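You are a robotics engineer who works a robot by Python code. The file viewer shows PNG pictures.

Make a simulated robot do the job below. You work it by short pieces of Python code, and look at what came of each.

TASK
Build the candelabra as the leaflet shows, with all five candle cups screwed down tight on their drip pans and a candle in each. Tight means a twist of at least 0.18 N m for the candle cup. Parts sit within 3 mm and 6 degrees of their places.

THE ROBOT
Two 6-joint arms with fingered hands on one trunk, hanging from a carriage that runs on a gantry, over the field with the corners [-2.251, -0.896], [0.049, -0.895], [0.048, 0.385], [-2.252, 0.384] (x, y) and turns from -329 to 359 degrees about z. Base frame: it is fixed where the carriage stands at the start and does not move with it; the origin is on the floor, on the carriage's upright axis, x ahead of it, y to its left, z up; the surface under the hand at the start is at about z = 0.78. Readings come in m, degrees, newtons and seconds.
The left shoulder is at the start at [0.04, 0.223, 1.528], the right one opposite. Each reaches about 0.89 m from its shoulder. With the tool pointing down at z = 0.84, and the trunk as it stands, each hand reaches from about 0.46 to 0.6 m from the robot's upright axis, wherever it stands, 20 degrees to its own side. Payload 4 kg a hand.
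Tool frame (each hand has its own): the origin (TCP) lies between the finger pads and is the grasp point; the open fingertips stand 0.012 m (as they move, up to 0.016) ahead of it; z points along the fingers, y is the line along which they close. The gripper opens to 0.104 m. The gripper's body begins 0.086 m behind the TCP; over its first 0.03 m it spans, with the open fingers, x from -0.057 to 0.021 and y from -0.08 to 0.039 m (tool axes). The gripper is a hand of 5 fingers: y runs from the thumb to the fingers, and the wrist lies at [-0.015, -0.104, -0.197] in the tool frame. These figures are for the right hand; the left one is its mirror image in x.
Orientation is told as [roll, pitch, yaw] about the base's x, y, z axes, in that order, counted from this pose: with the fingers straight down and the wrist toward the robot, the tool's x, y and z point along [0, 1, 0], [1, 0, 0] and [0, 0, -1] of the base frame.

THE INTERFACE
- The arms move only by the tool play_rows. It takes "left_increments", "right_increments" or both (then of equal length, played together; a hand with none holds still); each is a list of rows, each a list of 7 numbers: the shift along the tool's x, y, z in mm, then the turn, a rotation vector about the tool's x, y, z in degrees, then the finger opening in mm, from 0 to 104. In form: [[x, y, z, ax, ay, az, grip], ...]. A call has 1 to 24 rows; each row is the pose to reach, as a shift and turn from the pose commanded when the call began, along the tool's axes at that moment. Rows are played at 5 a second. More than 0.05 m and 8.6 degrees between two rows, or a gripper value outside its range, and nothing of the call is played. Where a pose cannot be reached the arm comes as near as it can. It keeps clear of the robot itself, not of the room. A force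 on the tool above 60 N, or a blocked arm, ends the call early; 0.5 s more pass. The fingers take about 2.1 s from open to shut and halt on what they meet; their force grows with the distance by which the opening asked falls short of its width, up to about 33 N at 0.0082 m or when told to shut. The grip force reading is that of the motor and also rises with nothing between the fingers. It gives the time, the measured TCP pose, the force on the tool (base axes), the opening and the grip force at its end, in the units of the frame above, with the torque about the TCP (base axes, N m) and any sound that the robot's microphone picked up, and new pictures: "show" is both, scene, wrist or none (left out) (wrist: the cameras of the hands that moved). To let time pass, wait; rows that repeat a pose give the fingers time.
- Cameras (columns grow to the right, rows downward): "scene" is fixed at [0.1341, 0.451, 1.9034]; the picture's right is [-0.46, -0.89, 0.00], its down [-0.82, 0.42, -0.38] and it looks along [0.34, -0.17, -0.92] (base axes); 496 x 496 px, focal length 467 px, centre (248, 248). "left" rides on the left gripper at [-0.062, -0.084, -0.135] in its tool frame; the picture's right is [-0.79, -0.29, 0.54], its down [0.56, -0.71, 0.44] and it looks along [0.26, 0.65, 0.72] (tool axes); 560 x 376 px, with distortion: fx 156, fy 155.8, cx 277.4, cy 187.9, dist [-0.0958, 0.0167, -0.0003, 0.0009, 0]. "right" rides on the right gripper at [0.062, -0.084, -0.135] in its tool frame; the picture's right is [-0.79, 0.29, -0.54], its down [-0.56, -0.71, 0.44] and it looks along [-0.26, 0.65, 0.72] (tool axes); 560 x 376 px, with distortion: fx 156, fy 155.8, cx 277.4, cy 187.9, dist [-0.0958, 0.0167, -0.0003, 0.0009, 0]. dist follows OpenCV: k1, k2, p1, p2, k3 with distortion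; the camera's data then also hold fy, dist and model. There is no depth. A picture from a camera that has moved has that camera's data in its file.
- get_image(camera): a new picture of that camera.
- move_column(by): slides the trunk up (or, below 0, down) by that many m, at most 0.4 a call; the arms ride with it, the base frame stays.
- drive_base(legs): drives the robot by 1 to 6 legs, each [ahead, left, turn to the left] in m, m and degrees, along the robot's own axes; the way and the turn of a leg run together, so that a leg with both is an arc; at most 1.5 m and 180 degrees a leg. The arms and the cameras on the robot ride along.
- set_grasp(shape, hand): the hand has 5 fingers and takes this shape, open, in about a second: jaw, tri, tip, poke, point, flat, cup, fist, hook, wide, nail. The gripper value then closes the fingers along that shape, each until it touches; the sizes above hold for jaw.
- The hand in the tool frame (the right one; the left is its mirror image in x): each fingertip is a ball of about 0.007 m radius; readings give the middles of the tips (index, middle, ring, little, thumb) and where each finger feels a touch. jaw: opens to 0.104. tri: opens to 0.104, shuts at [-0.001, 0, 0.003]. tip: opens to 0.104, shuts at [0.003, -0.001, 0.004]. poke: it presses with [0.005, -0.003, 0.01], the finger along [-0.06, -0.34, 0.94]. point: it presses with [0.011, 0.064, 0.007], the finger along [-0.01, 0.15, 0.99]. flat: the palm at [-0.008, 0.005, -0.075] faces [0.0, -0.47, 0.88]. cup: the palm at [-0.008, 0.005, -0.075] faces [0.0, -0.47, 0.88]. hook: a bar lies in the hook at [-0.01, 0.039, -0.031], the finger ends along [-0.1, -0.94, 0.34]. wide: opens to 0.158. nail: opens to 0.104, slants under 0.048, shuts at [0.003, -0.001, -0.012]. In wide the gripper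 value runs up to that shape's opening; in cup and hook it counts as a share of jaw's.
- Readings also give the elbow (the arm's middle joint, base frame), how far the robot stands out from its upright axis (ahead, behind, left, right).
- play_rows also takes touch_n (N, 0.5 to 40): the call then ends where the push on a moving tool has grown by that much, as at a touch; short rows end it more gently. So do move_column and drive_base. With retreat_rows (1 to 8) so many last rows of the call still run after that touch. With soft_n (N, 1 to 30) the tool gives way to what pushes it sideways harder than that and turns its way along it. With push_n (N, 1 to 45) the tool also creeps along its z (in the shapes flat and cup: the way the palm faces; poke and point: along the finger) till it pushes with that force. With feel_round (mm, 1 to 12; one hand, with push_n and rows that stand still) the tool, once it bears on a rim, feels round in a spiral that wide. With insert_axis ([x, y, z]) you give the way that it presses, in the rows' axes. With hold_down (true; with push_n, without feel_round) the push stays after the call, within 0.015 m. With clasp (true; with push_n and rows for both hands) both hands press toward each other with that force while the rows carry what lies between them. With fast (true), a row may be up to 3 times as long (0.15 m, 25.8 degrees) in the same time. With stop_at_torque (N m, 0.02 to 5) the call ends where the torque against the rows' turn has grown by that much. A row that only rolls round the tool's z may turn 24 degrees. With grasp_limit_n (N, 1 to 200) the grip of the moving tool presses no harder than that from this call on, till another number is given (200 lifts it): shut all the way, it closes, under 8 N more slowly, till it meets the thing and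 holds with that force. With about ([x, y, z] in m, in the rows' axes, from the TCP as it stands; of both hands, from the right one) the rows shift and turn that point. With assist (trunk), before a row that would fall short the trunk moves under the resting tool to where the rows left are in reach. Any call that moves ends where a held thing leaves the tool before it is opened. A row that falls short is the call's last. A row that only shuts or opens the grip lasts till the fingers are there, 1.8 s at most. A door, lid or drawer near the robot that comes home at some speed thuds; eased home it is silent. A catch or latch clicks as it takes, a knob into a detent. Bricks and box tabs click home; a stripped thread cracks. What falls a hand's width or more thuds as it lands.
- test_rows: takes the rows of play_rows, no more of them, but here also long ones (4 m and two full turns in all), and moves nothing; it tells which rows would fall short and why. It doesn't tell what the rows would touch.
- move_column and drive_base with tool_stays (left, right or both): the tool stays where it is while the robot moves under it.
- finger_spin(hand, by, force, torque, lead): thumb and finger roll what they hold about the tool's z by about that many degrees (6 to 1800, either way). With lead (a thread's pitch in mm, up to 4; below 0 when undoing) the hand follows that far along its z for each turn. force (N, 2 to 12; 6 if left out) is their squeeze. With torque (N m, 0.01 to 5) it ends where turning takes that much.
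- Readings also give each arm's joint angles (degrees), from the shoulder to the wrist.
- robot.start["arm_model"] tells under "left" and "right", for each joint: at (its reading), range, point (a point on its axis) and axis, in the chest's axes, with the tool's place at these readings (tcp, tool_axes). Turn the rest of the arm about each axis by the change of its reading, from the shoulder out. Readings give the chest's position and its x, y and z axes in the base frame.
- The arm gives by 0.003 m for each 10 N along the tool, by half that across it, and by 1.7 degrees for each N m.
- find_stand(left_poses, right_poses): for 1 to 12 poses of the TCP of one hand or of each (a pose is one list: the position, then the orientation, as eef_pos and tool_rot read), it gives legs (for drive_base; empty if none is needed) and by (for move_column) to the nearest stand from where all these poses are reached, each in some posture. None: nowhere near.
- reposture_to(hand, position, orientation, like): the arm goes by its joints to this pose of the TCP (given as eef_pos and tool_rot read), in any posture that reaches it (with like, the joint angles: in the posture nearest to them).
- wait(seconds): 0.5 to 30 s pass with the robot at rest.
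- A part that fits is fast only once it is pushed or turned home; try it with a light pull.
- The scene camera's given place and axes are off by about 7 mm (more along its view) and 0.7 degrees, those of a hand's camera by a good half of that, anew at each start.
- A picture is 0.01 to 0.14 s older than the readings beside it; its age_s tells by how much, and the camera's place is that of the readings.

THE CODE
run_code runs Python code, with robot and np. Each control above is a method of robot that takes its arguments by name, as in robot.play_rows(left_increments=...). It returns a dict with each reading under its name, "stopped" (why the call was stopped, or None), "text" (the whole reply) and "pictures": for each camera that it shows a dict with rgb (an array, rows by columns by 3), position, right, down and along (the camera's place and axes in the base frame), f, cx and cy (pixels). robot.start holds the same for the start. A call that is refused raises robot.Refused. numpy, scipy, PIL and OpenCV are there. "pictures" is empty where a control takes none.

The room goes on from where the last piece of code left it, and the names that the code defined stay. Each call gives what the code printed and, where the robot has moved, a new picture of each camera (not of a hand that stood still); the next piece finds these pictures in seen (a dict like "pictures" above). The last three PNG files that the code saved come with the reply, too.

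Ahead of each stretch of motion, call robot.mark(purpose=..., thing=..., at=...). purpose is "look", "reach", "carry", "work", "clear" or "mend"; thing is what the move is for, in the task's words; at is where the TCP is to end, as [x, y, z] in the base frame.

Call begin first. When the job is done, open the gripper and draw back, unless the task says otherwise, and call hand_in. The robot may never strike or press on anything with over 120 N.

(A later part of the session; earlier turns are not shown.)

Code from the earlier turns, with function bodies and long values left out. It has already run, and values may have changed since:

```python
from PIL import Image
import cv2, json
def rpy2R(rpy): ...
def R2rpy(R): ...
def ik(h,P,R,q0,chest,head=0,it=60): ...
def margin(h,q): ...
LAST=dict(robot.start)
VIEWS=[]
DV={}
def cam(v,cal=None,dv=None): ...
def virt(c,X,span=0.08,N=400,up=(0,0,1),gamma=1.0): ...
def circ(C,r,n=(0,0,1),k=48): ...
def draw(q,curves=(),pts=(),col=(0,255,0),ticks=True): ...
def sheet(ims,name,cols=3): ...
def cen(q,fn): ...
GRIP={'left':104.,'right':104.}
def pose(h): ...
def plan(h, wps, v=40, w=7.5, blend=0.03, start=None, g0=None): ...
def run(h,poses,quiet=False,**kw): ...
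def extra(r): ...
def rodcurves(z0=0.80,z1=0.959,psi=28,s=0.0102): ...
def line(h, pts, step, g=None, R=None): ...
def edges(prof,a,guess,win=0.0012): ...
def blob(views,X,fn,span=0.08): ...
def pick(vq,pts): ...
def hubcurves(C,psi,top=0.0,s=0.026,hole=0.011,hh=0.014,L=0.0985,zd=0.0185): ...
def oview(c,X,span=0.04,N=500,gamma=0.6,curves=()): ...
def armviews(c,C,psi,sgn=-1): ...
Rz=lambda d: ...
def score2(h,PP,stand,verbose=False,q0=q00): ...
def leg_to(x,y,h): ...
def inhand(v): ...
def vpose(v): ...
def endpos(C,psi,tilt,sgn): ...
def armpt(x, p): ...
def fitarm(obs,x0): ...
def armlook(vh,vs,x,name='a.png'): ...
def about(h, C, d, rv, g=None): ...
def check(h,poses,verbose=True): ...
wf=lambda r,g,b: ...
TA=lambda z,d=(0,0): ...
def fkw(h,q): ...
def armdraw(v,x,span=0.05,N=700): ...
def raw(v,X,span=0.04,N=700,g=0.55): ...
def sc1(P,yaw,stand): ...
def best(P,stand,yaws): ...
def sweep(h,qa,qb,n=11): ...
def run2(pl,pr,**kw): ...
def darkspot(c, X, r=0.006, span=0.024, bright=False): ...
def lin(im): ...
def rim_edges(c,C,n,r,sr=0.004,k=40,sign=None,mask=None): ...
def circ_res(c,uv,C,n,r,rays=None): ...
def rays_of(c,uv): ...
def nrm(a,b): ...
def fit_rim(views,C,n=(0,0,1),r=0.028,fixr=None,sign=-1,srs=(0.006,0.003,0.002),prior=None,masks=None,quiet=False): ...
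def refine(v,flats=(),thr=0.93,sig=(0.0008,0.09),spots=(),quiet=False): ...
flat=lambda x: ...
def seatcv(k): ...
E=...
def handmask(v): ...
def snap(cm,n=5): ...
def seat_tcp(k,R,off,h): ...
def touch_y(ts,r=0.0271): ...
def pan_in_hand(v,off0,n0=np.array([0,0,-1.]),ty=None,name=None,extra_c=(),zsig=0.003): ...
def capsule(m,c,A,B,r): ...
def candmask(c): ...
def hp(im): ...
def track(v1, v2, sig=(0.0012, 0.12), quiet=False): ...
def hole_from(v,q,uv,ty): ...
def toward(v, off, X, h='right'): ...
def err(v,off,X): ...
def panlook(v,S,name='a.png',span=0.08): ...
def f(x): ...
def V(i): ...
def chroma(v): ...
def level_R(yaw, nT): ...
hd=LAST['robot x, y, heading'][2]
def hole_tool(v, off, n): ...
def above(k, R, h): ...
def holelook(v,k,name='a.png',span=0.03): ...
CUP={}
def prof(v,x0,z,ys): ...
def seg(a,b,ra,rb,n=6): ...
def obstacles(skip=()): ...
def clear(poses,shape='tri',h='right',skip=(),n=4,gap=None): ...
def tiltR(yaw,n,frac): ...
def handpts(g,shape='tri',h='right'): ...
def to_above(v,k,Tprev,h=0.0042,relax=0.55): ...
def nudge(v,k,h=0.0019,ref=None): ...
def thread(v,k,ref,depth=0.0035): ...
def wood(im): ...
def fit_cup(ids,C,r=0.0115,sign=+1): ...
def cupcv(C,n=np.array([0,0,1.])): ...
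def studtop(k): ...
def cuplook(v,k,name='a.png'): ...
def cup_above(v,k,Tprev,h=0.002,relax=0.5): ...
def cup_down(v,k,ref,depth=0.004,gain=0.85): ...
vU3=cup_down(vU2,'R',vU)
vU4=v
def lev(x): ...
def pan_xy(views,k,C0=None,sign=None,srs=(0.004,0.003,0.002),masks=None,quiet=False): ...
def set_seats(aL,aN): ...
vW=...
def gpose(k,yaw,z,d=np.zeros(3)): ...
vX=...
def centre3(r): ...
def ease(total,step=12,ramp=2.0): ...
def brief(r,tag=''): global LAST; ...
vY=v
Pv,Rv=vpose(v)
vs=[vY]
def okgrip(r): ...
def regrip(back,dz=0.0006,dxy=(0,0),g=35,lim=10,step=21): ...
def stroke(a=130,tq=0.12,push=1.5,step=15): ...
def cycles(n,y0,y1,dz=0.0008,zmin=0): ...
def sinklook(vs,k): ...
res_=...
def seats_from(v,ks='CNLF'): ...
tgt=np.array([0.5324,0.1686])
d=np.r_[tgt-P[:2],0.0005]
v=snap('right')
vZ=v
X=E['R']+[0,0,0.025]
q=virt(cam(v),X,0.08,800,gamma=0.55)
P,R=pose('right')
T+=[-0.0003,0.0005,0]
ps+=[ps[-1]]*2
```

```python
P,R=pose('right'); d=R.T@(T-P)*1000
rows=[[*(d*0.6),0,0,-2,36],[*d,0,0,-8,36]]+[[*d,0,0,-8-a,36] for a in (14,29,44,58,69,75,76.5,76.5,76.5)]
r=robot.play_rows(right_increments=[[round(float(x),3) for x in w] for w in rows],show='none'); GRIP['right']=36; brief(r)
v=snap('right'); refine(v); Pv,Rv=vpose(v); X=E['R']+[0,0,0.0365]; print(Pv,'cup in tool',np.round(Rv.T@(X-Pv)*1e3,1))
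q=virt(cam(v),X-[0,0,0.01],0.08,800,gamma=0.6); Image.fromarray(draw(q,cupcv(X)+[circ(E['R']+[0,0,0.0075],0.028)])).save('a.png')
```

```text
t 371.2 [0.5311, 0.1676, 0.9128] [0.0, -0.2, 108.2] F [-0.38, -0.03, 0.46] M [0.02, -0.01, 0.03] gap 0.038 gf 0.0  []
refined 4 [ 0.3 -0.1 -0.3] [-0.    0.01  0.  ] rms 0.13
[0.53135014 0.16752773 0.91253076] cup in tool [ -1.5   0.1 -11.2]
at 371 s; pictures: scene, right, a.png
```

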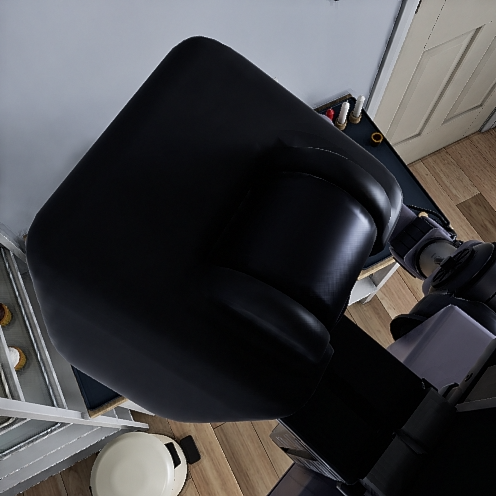

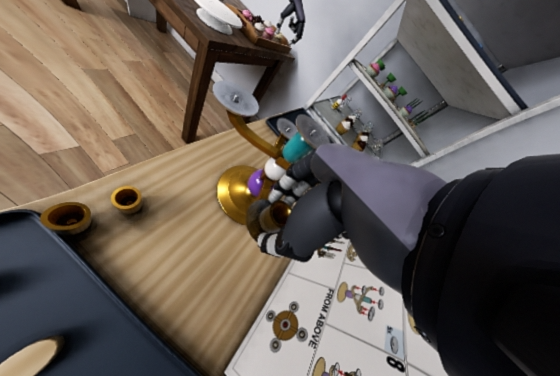

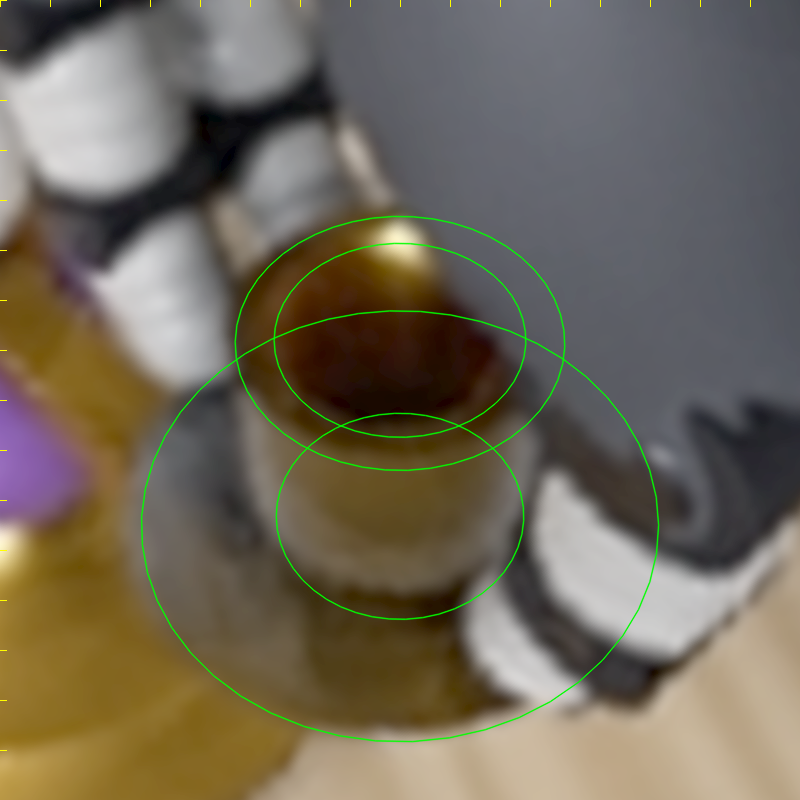

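```python
AB=[-0.0013,0.0004,0]
def regrip(back,dz=0.0012,dxy=(0,0),g=36,lim=10,step=19):
    P,R=pose('right'); d=R.T@np.array([dxy[0],dxy[1],dz])*1000; a=ease(-back,step,1.5)
    rows=[[0,0,0,0,0,0,g],[*d,0,0,-3,g]]+[[*d,0,0,x,g] for x in a[1:]]+[[*d,0,0,-back,g-3],[*d,0,0,-back,0],[*d,0,0,-back,0]]
    if abs(a[1]+3)>23: rows.insert(2,[*d,0,0,(a[1]-3)/2,g])
    rows=[[round(float(x),3) for x in row] for row in rows]
    r=robot.play_rows(right_increments=rows,show='none',grasp_limit_n=lim,about=AB); GRIP['right']=0; brief(r,'regrip'); print('     ',r.get('right_touch')); return r
def stroke(a=130,tq=0.12,push=1.5,step=11):
    rows=[[0,0,0,0,0,round(x,2),0] for x in ease(a,step)]; rows+=[rows[-1]]*2
    r=robot.play_rows(right_increments=rows,show='none',push_n=push,stop_at_torque=tq,about=AB); brief(r,'turn  '); print('     ',r.get('right_touch')); return r
P,R=pose('right'); T=P+[0.0,0.0007,0.0012]
r=run('right',[(T,R,33),(T,R,0),(T,R,0),(T,R,0)],grasp_limit_n=10); print(r['right_fingertips'])
if okgrip(r):
    r=stroke(140)
    if not r['stopped']: print(cycles(2,108,-32,dz=0.0013))
```

```text
t 372.8 stopped None base [0.0122, 0.3715, 20.2] chest [0.0134, 0.3692, 1.4318]
  right [0.5306, 0.1687, 0.9142] [0.0, -0.2, 108.2] F [-0.1, -0.8, 1.1] M [0.03, -0.01, 0.01] gap 0.0244 gf 7.0 q [9.7, 29.8, 0.0, 85.7, 66.9, -95.1, -86.7]
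   > left_mean force: [-0.06, -0.17, -0.33]
   > right_mean force: [-0.3, 0.54, 0.12]
   > right_touch: [[0.0049, 0.013, 0.0042], [-0.0067, 0.0122, 0.0044], -, -, [0.0013, -0.0155, 0.0018]]
   > right joints allow a turn about the tool's z of: [220.0, -30.0]
[[0.0069, 0.0186, 0.0042], [-0.0098, 0.0174, 0.0046], [-0.0255, -0.0076, -0.061], [-0.0423, -0.008, -0.0661], [0.0003, -0.021, 0.0028]]
turn   t 375.6 [0.5324, 0.1639, 0.9149] [-0.2, -0.1, 47.5] F [1.5, -5.3, 0.8] M [-0.01, -0.05, 0.16] gap 0.0202 gf 9.8 stopped in row 8 (right hand): the torque grew by the amount asked; the commanded pose is  []
      [[0.0059, 0.0129, 0.0035], [-0.0053, 0.0086, 0.0028], None, None, [0.0008, -0.0148, 0.0028]]
at 376 s; pictures: scene, right
```

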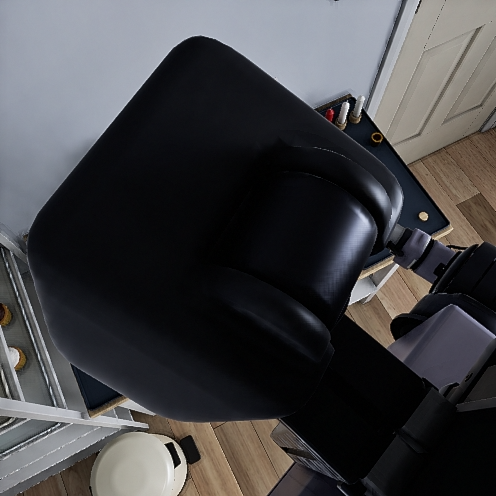

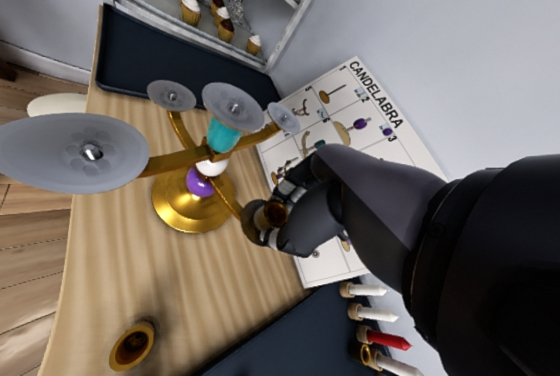

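```python
vT=snap('right'); refine(vT)
print([(x['id'],np.round(x['tcp'],3).tolist(),int(R2rpy(x['R'])[2])) for x in VIEWS[-16:] if x['cam']=='right'])
ids=[x['id'] for x in VIEWS[-16:] if x['cam']=='right']
ims=[]
sel=[vW,vX,vZ,VIEWS[-2],vT]
for v in sel+[vU3]:
    X=(np.array([0.5328,0.1682,0.8872]) if v is not vU3 else np.array([0.5186,0.1622,0.8872])); q=virt(cam(v),X+[0,0,0.022],0.065,450,gamma=0.5)
    ims.append(draw(q,[circ(X+[0,0,0.04],0.012),circ(X+[0,0,0.04],0.0157),circ(X+[0,0,0.0095],0.0125),circ(X+[0,0,0.0075],0.028)]))
sheet(ims,'a.png',3)
```

```text
refined 10 [ 0.6  0.6 -1.3] [-0.09  0.05  0.01] rms 0.07
[(125, [0.522, 0.158, 0.951], 19), (126, [0.519, 0.159, 0.924], 19), (127, [0.521, 0.159, 0.919], 19), (128, [0.517, 0.161, 0.917], 89), (130, [0.533, 0.169, 0.957], 44), (131, [0.531, 0.169, 0.94], 100), (132, [0.531, 0.167, 0.919], 100), (133, [0.531, 0.17, 0.916], -29), (134, [0.53, 0.168, 0.917], -29), (135, [0.531, 0.17, 0.915], -29), (136, [0.532, 0.168, 0.909], -31), (137, [0.535, 0.161, 0.913], 23), (138, [0.532, 0.174, 0.914], 23), (139, [0.531, 0.168, 0.913], 108), (140, [0.532, 0.164, 0.915], 47)]
at 376 s; pictures: a.png
```

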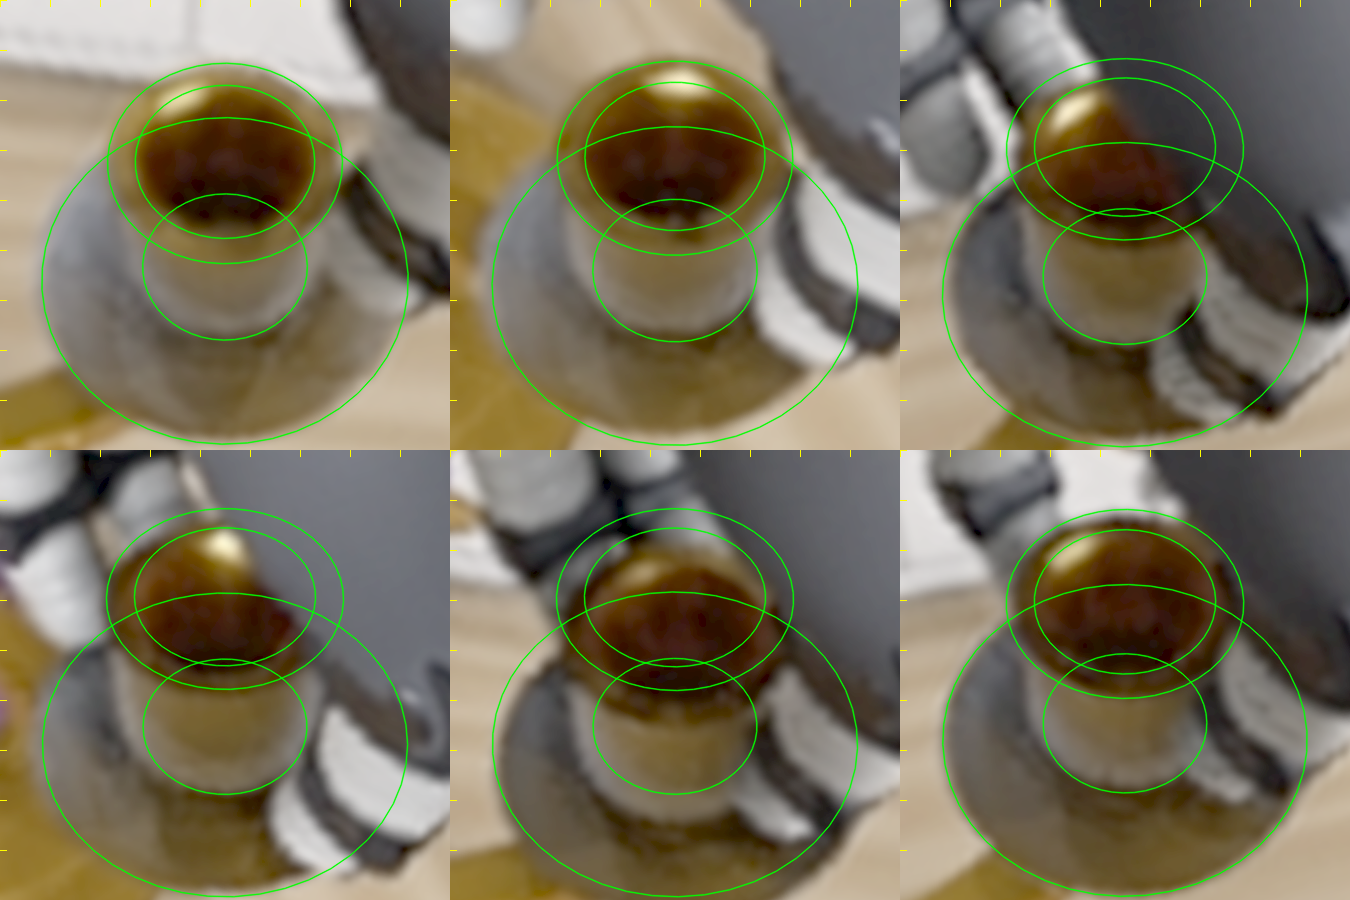

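```python
P,R=pose('right'); d=R.T@np.array([-0.0035,-0.0005,-0.0005])*1000
rows=[[0,0,0,0,0,0,36],[*d,0,0,-5,36]]+[[*d,0,0,-a,36] for a in (16,28,37,42,42,42)]
r=robot.play_rows(right_increments=[[round(float(x),3) for x in w] for w in rows],show='none'); GRIP['right']=36; brief(r)
v=snap('right'); vT2=v; refine(v); Pv,Rv=vpose(v); G=seats_from(v,'CLN')
X=np.array([0.529,0.1662,0.9245]); print(Pv,'cup in tool',np.round(Rv.T@(X-Pv)*1e3,1))
q=virt(cam(v),X-[0,0,0.01],0.08,800,gamma=0.6); Image.fromarray(draw(q,cupcv(X)+[circ(X-[0,0,0.0298],0.028)])).save('a.png')
```

```text
t 378.5 [0.5271, 0.1672, 0.9122] [-0.2, 0.1, 89.5] F [-0.53, 0.25, -0.28] M [-0.01, 0.01, 0.03] gap 0.037 gf 0.1  []
refined 4 [ 0.5 -0.  -0. ] [-0.   -0.01  0.  ] rms 0.18
C [0.4876 0.2559 0.968 ] tilt 2.2 to az -90 r 0.0280 [37] med 0.4
C [0.4489 0.348  0.8952] tilt 0.0 to az -80 r 0.0280 [29] med 0.44
C [0.3972 0.2205 0.9442] tilt 0.0 to az -96 r 0.0280 [32] med 0.33
[0.5276486  0.16718543 0.9121523 ] cup in tool [ -1.4  -1.  -12.3]
at 379 s; pictures: scene, right, a.png
```

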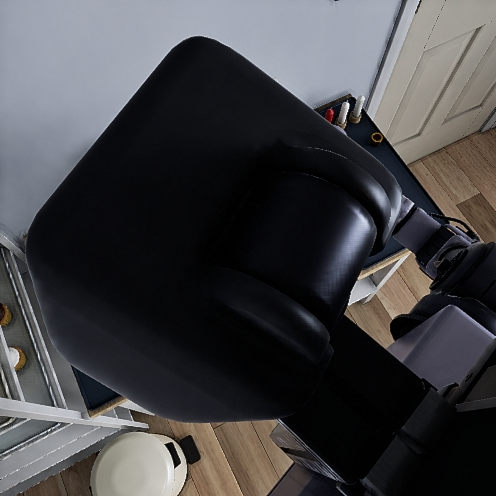

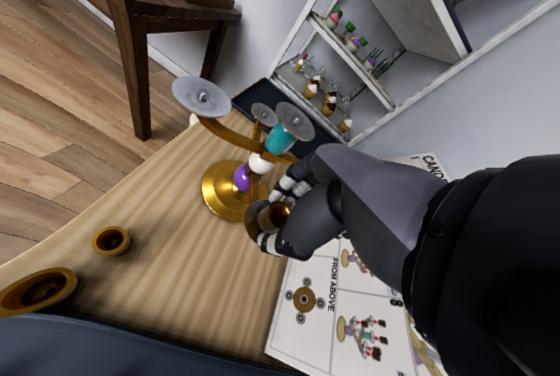

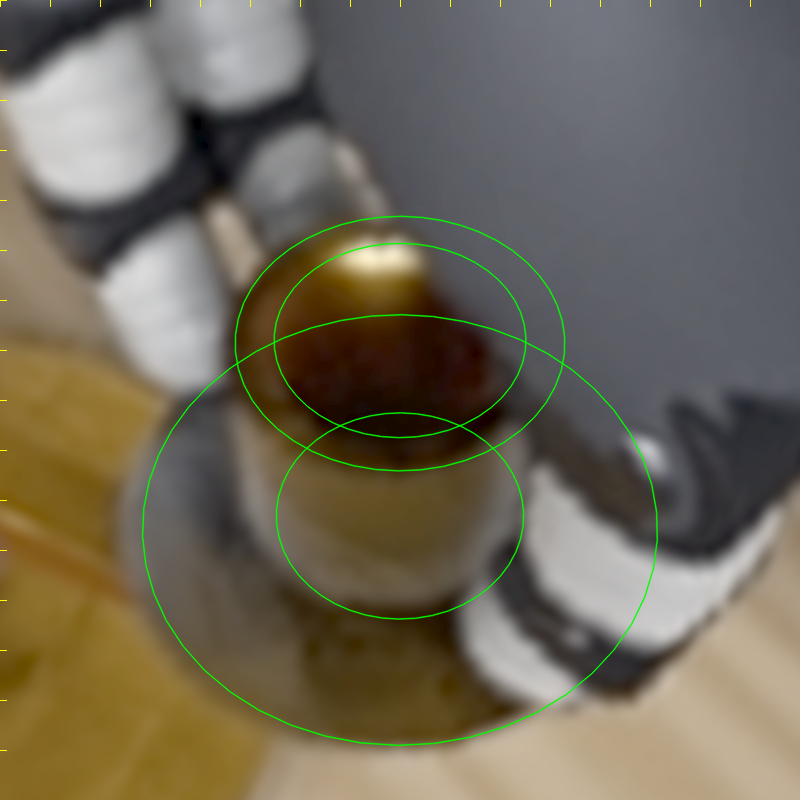

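```python
RC=np.array([0.488,0.256]); set_seats(113.3,201.6)
P,R=pose('right'); T=P+R@np.array([0.0012,-0.0007,-0.002])
r=run('right',[(T,R,34),(T,R,32),(T,R,0),(T,R,0),(T,R,0)],grasp_limit_n=18); print(r['right_fingertips'])
def meanM(n=1):
    return LAST['right_moment'][2]
if okgrip(r):
    rows=[[0,0,0,0,0,a,0] for a in (2,5,8,11,14,17,20,20)]
    r=robot.play_rows(right_increments=rows,show='none',stop_at_torque=0.24,about=AB); brief(r,'turn'); extra(r); print(r['right_fingertips'])
```

```text
t 381.0 stopped None base [0.0122, 0.3715, 20.2] chest [0.0134, 0.3693, 1.4318]
  right [0.5259, 0.1661, 0.9144] [-0.1, 0.2, 89.2] F [-0.4, 1.9, 0.3] M [0.01, 0.03, 0.0] gap 0.0212 gf 17.7 q [1.2, 33.6, 0.0, 94.3, 67.7, -80.4, -68.7]
   > left_mean force: [-0.06, -0.04, 0.04]
   > right_mean force: [-0.23, 0.28, -0.03]
   > right_touch: [[0.0065, 0.0129, 0.0039], [-0.0079, 0.0108, 0.0027], -, -, [0.0012, -0.0143, 0.0021]]
   > right joints allow a turn about the tool's z of: [200.0, -50.0]
[[0.0071, 0.0183, 0.0039], [-0.0099, 0.015, 0.0027], [-0.0273, -0.006, -0.0641], [-0.0425, -0.0074, -0.0688], [-0.0004, -0.0185, 0.0027]]
turn t 384.0 [0.5252, 0.1651, 0.9145] [-0.1, 0.1, 69.8] F [-0.5, -2.7, 0.0] M [-0.01, 0.0, 0.21] gap 0.0194 gf 18.5  []
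   > right_touch: [[0.0053, 0.0133, 0.0041], [-0.0056, 0.0096, 0.0034], -, -, [0.0008, -0.0153, 0.0022]]
   > right joints allow a turn about the tool's z of: [180.0, -70.0]
[[0.006, 0.0167, 0.0047], [-0.0106, 0.013, 0.003], [-0.0269, -0.0034, -0.0667], [-0.0428, -0.0069, -0.07], [-0.0005, -0.021, 0.0026]]
at 384 s; pictures: scene, right
```

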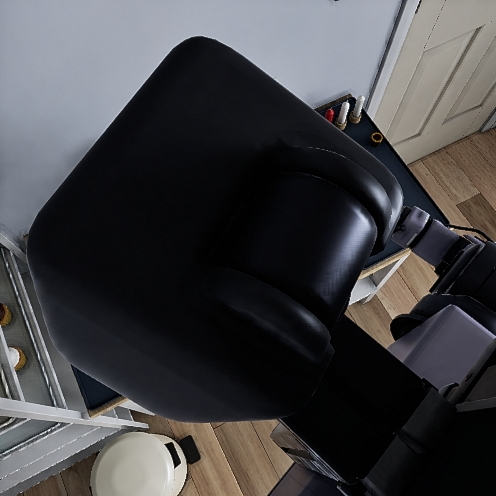

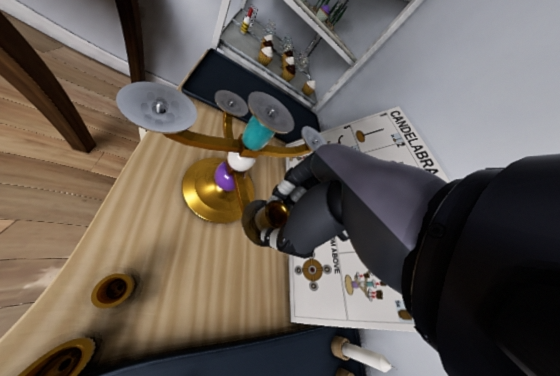

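```python
def torque(n=4):
    M=[];F=[]
    for i in range(n):
        r=robot.get_image(camera='right')
        if 'right_moment' not in r: r=robot.wait(seconds=0.5)
        M.append(r['right_moment']); F.append(r['right_force'])
    print('M',np.round(np.mean(M,0),3),'z:',[m[2] for m in M],'F',np.round(np.mean(F,0),1)); return np.mean(M,0)
torque(6)
rows=[[0,0,0,0,0,a,0] for a in (2,4,6,8,10,10)]
r=robot.play_rows(right_increments=rows,show='none',stop_at_torque=0.08,about=[0.002,-0.001,0]); brief(r,'turn'); extra(r); print(r['right_fingertips'])
torque(6)
```

```text
M [-0.02   0.013  0.227] z: [0.23, 0.2, 0.22, 0.23, 0.25, 0.23] F [-0.5 -3.3  0.1]
turn t 388.4 [0.5278, 0.1641, 0.914] [-0.1, -0.1, 59.7] F [-2.4, -3.6, 0.1] M [-0.03, 0.04, 0.31] gap 0.0198 gf 18.2  []
   > right_touch: [[0.0053, 0.0136, 0.0038], [-0.006, 0.01, 0.0033], -, -, [0.0006, -0.0166, 0.0021]]
   > right joints allow a turn about the tool's z of: [170.0, -80.0]
[[0.006, 0.0167, 0.0047], [-0.0106, 0.013, 0.003], [-0.0269, -0.0034, -0.0667], [-0.0428, -0.0069, -0.07], [-0.0014, -0.0201, 0.0023]]
M [-0.02   0.027  0.295] z: [0.27, 0.32, 0.27, 0.27, 0.31, 0.33] F [-0.9 -4.3  0.5]
at 391 s; pictures: scene, right
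```

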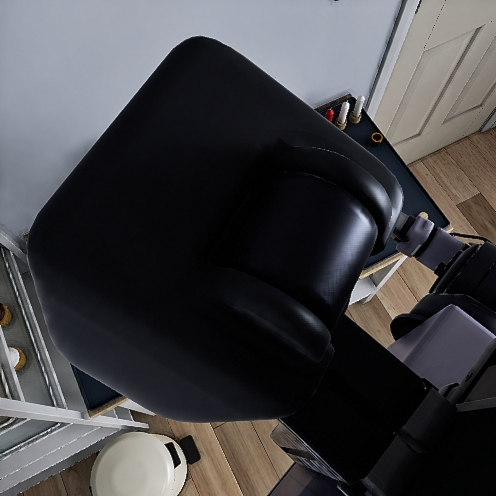

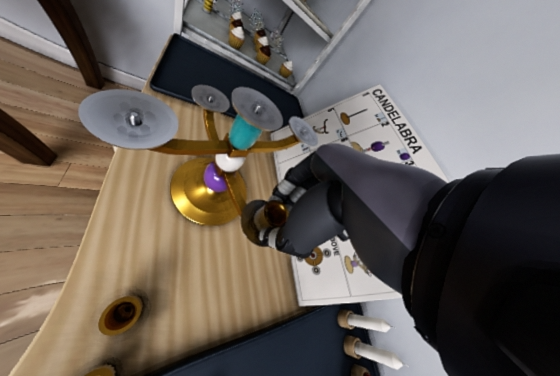

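```python
robot.mark(purpose='clear',thing='first candle cup',at=[0.527,0.165,0.96])
P,R=pose('right'); P1=P+[0,0.0005,0]
ps=[(P,R,34),(P1+[0,0,0.002],R,44),(P1+[0,0,0.012],R,48),(P1+[0,0,0.03],R,48)]
r=run('right',ps,grasp_limit_n=20,quiet=True)
O3=np.array([-0.0014,0.0004,0]); Rg=rpy2R([0,0,-5]); Tg=CUP[1]-[0,0,0.008]-Rg@O3; Th=Tg+[0,0,0.025]
robot.mark(purpose='reach',thing='second candle cup',at=Tg.round(4).tolist())
ps=plan('right',[([0.515,0.145,0.96],[0,0,50],48),([0.45,0.095,0.935],[0,0,15],48),([0.397,0.084,0.87],Rg,47),(Th,Rg,46)],32,7.5,0.02); ps+=[ps[-1]]*2
clear(ps,n=5)
if check('right',ps):
    r=run('right',ps)
    v=snap('right'); vK=v; refine(v,flats=('st1','st2')); Pv,Rv=vpose(v); print(Pv,Th); c=cam(v)
    q=virt(c,CUP[1]-[0,0,0.005],0.1,600,gamma=0.7); a=draw(q,cupcv(CUP[1]))
    q=virt(c,E['R']+[0,0,0.018],0.09,600,gamma=0.7); b=draw(q,[circ(E['R']+[0,0,0.0075],0.028),circ(E['R']+[0,0,0.0335],0.0157)])
    sheet([a,b,q['rgb']],'a.png',3)
```

```text
> right joints allow a turn about the tool's z of: [160.0, -70.0]
clear: ['c1 13 @11 [-10, 30, 4]', 'cupR 14 @2 [9, 31, 4]', 'c2 35 @11 [-10, 30, 4]', 'panC 39 @0 [11, 41, -27]', 'panR 41 @4 [9, 31, 4]']
check n=14 margin 24 maxdq 11 min|q6| 37 q2 17..45 rack 0.67 err 0.0000 [-36.  17.   0. 103. -15. -37.  48.]
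t 396.8 stopped None base [0.0122, 0.3715, 20.2] chest [0.0135, 0.3692, 1.4318]
  right [0.3888, 0.0847, 0.8287] [0.1, 0.0, -4.9] F [-0.4, 0.5, -0.2] M [0.01, 0.0, 0.01] gap 0.0459 gf 0.2 q [-36.4, 17.1, 0.0, 103.3, -14.0, -36.6, 47.9]
   > left_mean force: [-0.23, -0.24, -0.34]
   > right_mean force: [0.02, -0.14, -0.13]
   > right joints allow a turn about the tool's z of: [130.0, -170.0]
refined 11 [ 0.5 -0.3 -0.2] [ 0.05  0.05 -0.01] rms 0.10
[0.389297   0.08444213 0.82849624] [0.39192354 0.08752953 0.8281    ]
at 397 s; pictures: scene, right, a.png
```

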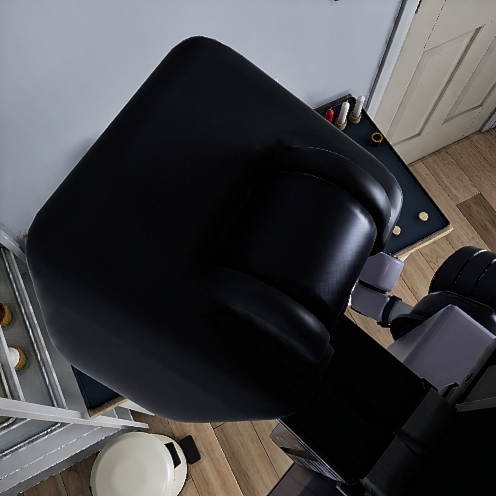

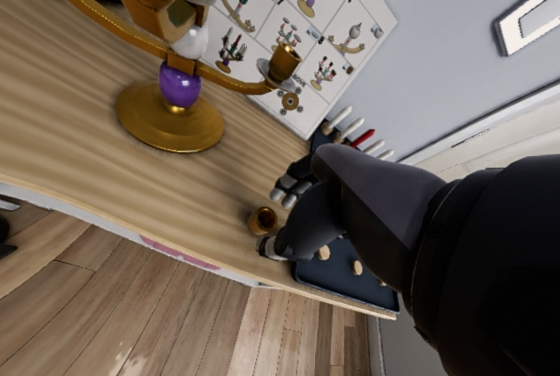

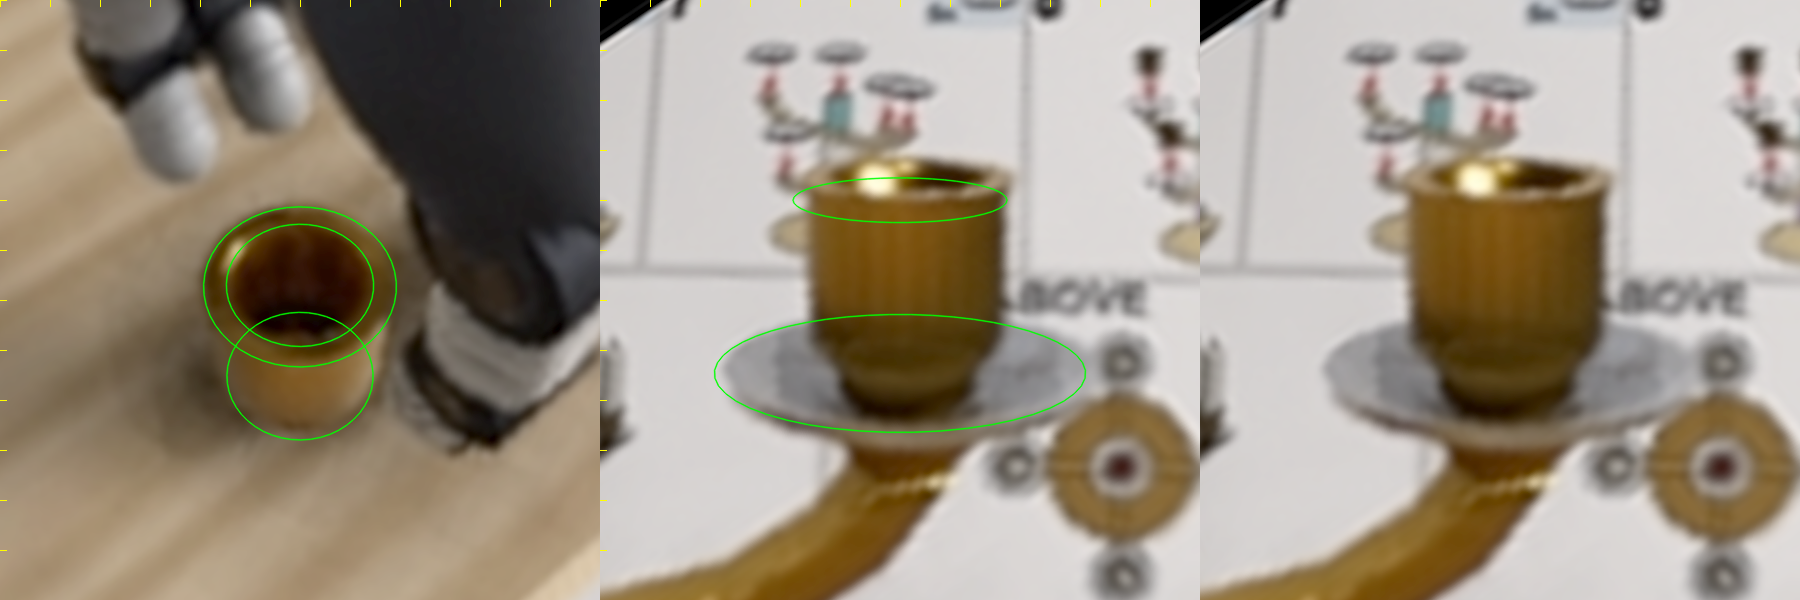

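```python
ims=[]
for v,k,C0 in ((vT2,'N',[0.3972,0.2205]),(vU4,'N',[0.3996,0.2128]),(vT,'N',[0.398,0.218]),(vT2,'C',[0.4876,0.2559]),(vU3,'C',[0.488,0.2556]),(vU3,'N',[0.3969,0.2192])):
    z=E[k][2]+0.0075
    C,n_,r_=fit_rim([v],np.r_[C0,z],fixr=0.028,sign=None,srs=(0.004,0.002,0.002),prior=lambda x:lev(x)+[(x[2]-z)/0.002])
    c=cam(v); d=C-c['position']; el=np.degrees(np.arcsin(-d[2]/np.linalg.norm(d))); print('   elev %.0f dist %.0f'%(el,np.linalg.norm(d)*1e3))
    q=virt(c,C,0.025,450,gamma=0.8); im=draw(q,[],[C],ticks=True); cv2.putText(im,'el %.0f'%el,(10,440),0,0.6,(255,255,0)); ims.append(im)
sheet(ims,'a.png',3)
q=virt(cam(vK),E['R']+[0,0,0.008],0.05,1000,gamma=0.55); Image.fromarray(draw(q)).save('b.png')
```

```text
C [0.3972 0.2203 0.9443] tilt 0.0 to az -101 r 0.0280 [32] med 0.32
   elev 35 dist 187
C [0.3996 0.2128 0.9462] tilt 0.0 to az -61 r 0.0280 [32] med 0.43
   elev 36 dist 185
C [0.3987 0.22   0.9455] tilt 0.0 to az 137 r 0.0280 [31] med 0.28
   elev 52 dist 135
C [0.4876 0.256  0.9679] tilt 2.2 to az -90 r 0.0280 [37] med 0.4
   elev 25 dist 193
C [0.4879 0.255  0.9685] tilt 0.0 to az -103 r 0.0280 [35] med 0.44
   elev 43 dist 131
C [0.3981 0.2186 0.945 ] tilt 0.0 to az 99 r 0.0280 [27] med 0.31
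   elev 70 dist 119
at 397 s; pictures: a.png, b.png
```

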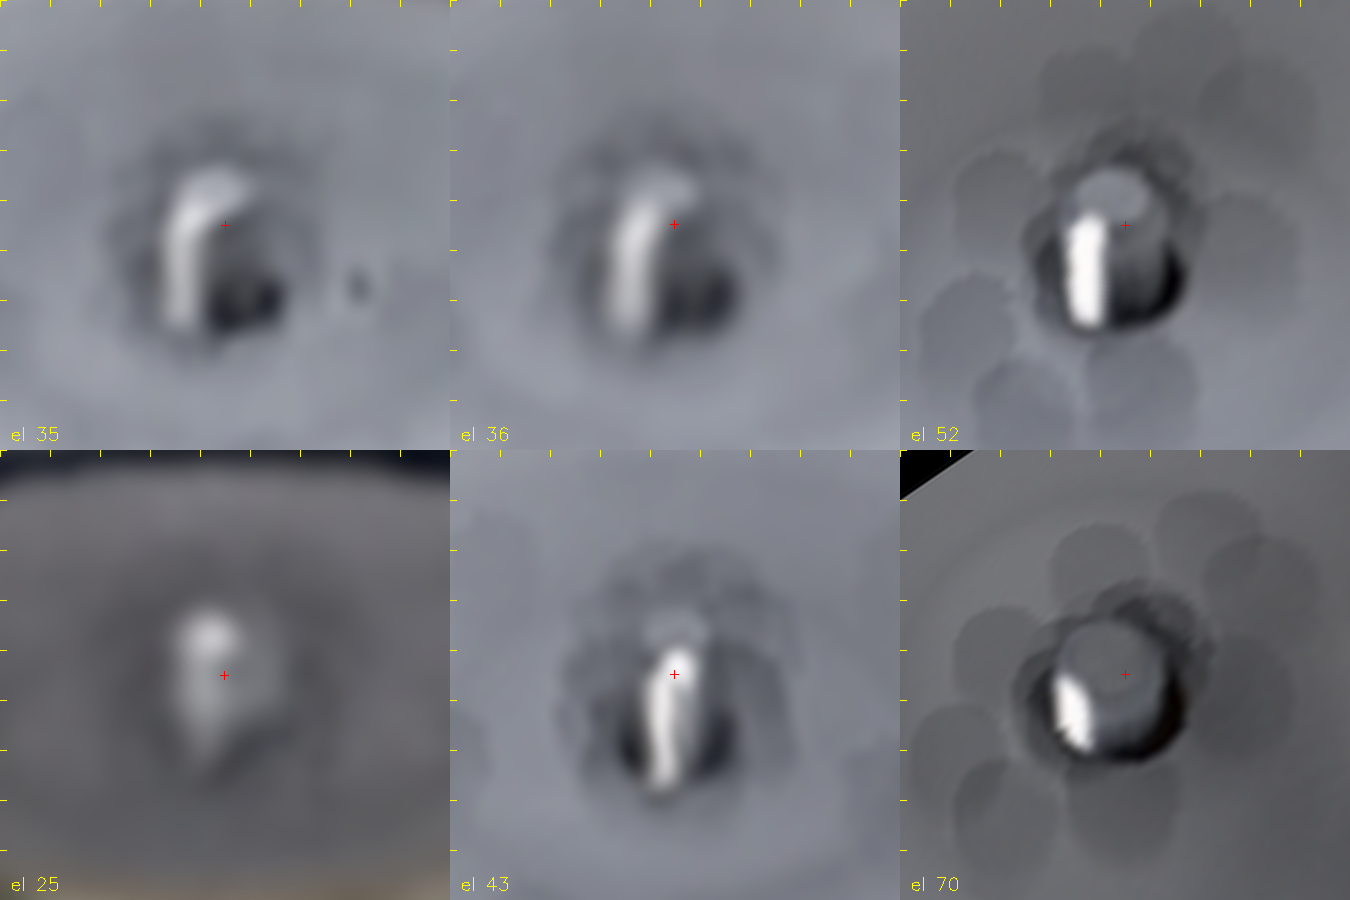

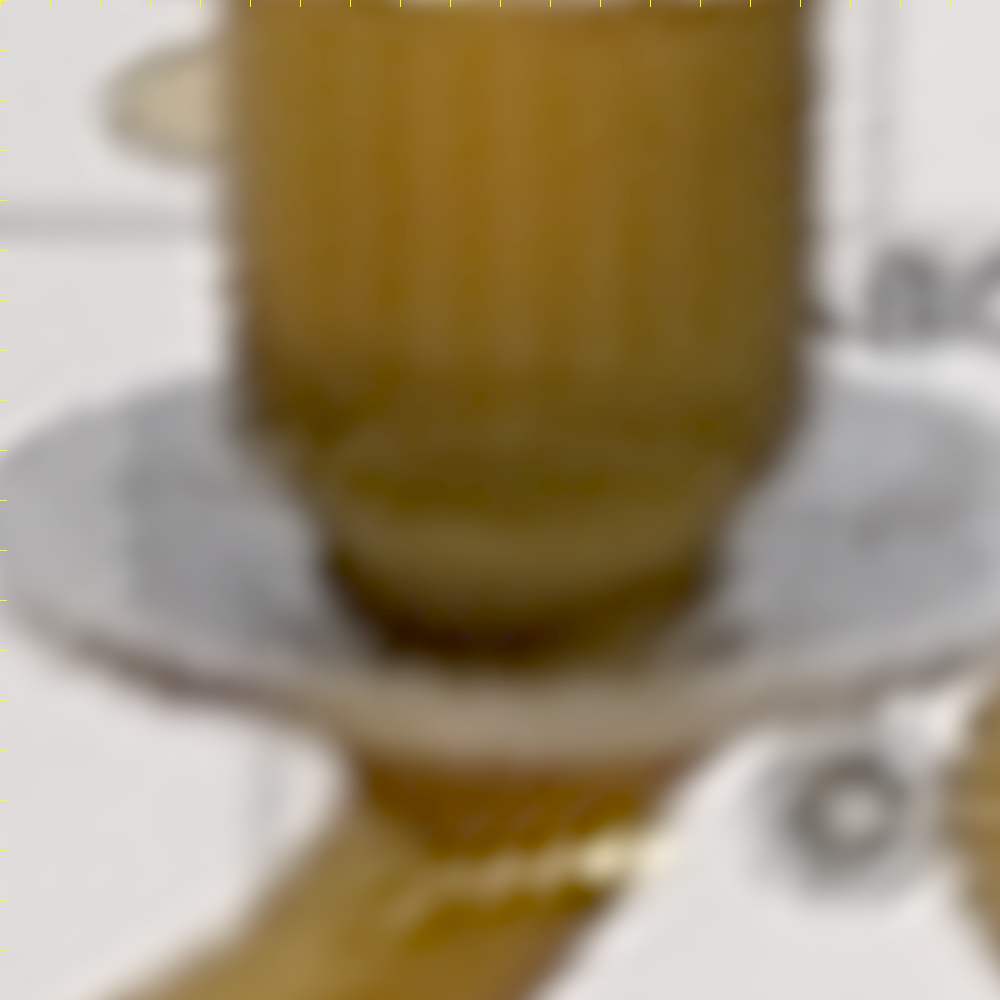

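```python
def descend_to(v,Tg,Th,Rg,g1,g2,relax=0.45,step=9,**kw):
    Pv,Rv=vpose(v); P,R=pose('right'); T=P+(Tg-Th)+(1-relax)*(Th-Pv)
    ps=plan('right',[(T-Rg[:,2]*0.010,Rg,g1),(T,Rg,g2)],step,5,0.004); ps+=[(T,Rg,g2)]*2
    r=run('right',ps,touch_n=3,quiet=True); brief(r); return r
CUP[1]=np.array([0.3924,0.0860,0.8118]); Tg=CUP[1]-[0,0,0.008]-Rg@O3
r=descend_to(vK,Tg,Th,Rg,46,38)
v=snap('right'); vK2=v; track(vK,v); Pv,Rv=vpose(v); print('cup top in tool',np.round(Rv.T@(CUP[1]-Pv)*1e3,1))
def cupcv(C,n=np.array([0,0,1.])): return [circ(C,0.012,n),circ(C,0.0157,n),circ(C-0.027*n,0.0143,n)]
c=cam(v); q=virt(c,CUP[1]-[0,0,0.008],0.08,700,gamma=0.6); a=draw(q,cupcv(CUP[1]))
q=virt(c,E['R']+[0,0,0.016],0.07,700,gamma=0.6); b=draw(q,[circ(E['R']+[0,0,0.0075],0.028)]); sheet([a,b],'a.png',2)
```

```text
> left_mean force: [0.28, -0.3, -0.03]
   > right_mean force: [-0.23, 0.08, 0.2]
   > right joints allow a turn about the tool's z of: [150.0, -190.0]
 t 398.6 [0.3928, 0.0878, 0.8037] [0.1, 0.0, -4.9] F [-0.23, 0.08, 0.2] M [-0.03, -0.04, 0.01] gap 0.0388 gf 0.1  []
track 5084 22257 [ 0.3 -1.1  0.6] [ 0.05  0.17 -0.01] +- [0.06 0.11 0.15] cost/n 0.224
cup top in tool [-0.7 -0.7 -7.5]
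at 399 s; pictures: scene, right, a.png
```

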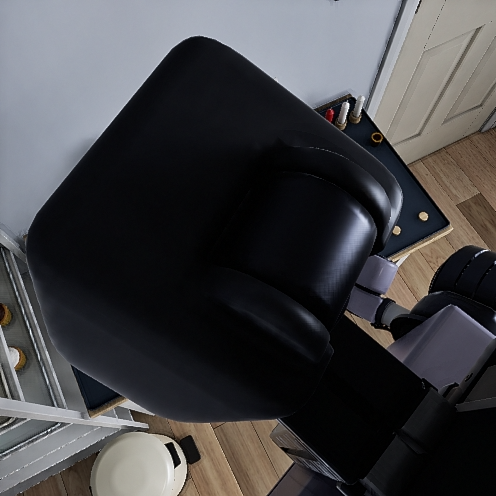

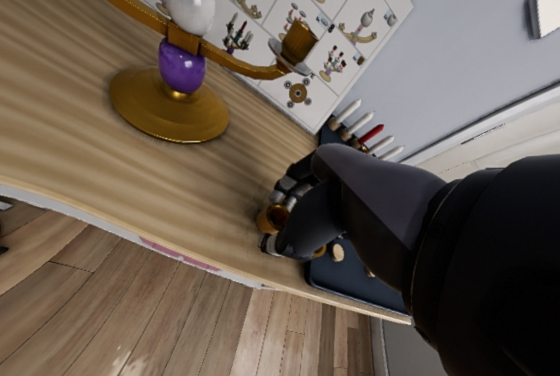

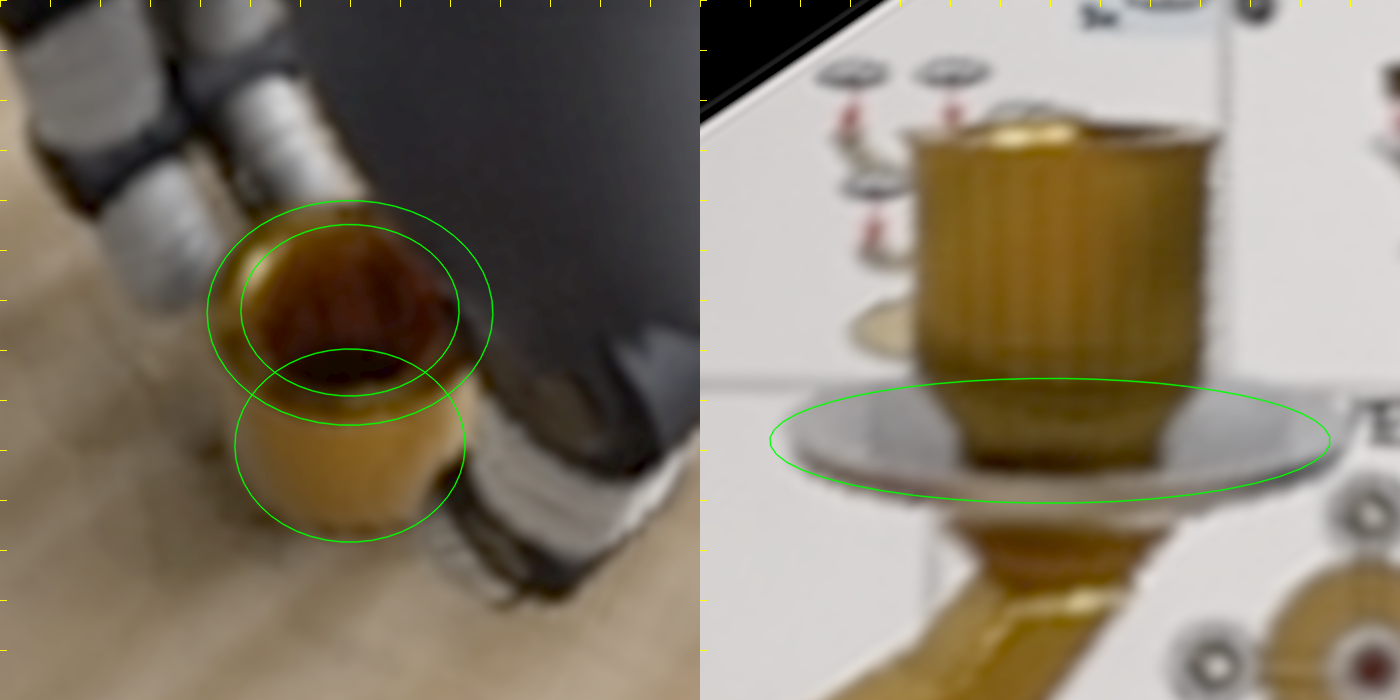

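```python
P,R=pose('right'); T=P+R@np.array([0.0006,-0.0006,0.0003])
r=run('right',[(T,R,35),(T,R,32),(T,R,0),(T,R,0),(T,R,0)],grasp_limit_n=10,quiet=True); brief(r); print(r['right_fingertips'])
def centre_touch(r):
    t=np.array([r['right_touch'][i] for i in (0,1,4)])[:,:2]; A=2*(t[1:]-t[0]); b=(t[1:]**2).sum(1)-(t[0]**2).sum(); c=np.linalg.solve(A,b); return np.round(c*1e3,1),round(np.linalg.norm(t[0]-c)*1e3,1)
print(centre_touch(r),centre3(r))
v=snap('right'); vK3=v; track(vK,v); Pv,Rv=vpose(v); print('cup top in tool',np.round(Rv.T@(CUP[1]-Pv)*1e3,1))
def cupcv(C,n=np.array([0,0,1.])): return [circ(C,0.012,n),circ(C,0.0157,n),circ(C-0.0245*n,0.0145,n)]
c=cam(v); q=virt(c,CUP[1]-[0,0,0.008],0.06,800,gamma=0.55); Image.fromarray(draw(q,cupcv(CUP[1]))).save('a.png')
for k in 'L':
    out=[]
    for yaw in range(35,130,10):
        T,R=gpose(k,yaw,E[k][2]+0.029)
        q1,e=ik('right',T,R,np.array([-5,-4+(yaw-70)*0.2,0,110,25+(yaw-70)*0.7,-80,-50.]),np.array(LAST['chest position']),hd)
        O=obstacles(('cup'+k,'pan'+k,'arm'+k)); S=handpts(36,'tri'); W=T+S[:,:3]@R.T
        d=min(((np.linalg.norm(W[:,None]-o[None,:,:3],axis=2)-S[:,3:]-o[None,:,3]).min(),kk) for kk,o in O.items())
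        out.append('%d:q2=%.0f,m=%.0f,c=%.0f%s%s'%(yaw,q1[1],margin('right',q1),d[0]*1e3,d[1],'' if e<1e-3 else 'X'))
    print(k,' '.join(out))
```

```text
> left_mean force: [0.1, 0.05, 0.03]
   > right_mean force: [0.06, 0.06, -0.12]
   > right_touch: [[0.0058, 0.014, 0.0045], [-0.0081, 0.0123, 0.004], -, -, [-0.0001, -0.0141, 0.0031]]
   > right joints allow a turn about the tool's z of: [150.0, -190.0]
 t 400.9 [0.3924, 0.0894, 0.8045] [0.1, 0.0, -4.9] F [0.06, 0.06, -0.12] M [-0.01, -0.04, 0.04] gap 0.0221 gf 9.6  []
[[0.0069, 0.019, 0.0032], [-0.0104, 0.019, 0.0042], [-0.0266, -0.0059, -0.0632], [-0.0421, -0.0087, -0.0677], [-0.0004, -0.0193, 0.0037]]
(array([0.4, 0.5]), np.float64(14.6)) (array([-0.00175 ,  0.000803]), np.float64(0.02014828067048174))
track 5228 22862 [ 0.2 -1.4 -0.4] [ 0.04  0.16 -0.  ] +- [0.06 0.11 0.14] cost/n 0.182
cup top in tool [-2.  -0.  -7.7]
L 35:q2=-17,m=6,c=20panC 45:q2=-13,m=10,c=21panC 55:q2=-9,m=14,c=25panC 65:q2=-5,m=18,c=30panC 75:q2=-3,m=20,c=27panC 85:q2=-1,m=22,c=21panC 95:q2=1,m=20,c=17panC 105:q2=1,m=15,c=14panC 115:q2=1,m=9,c=13panC 125:q2=-0,m=4,c=14panC
at 401 s; pictures: scene, right, a.png
```

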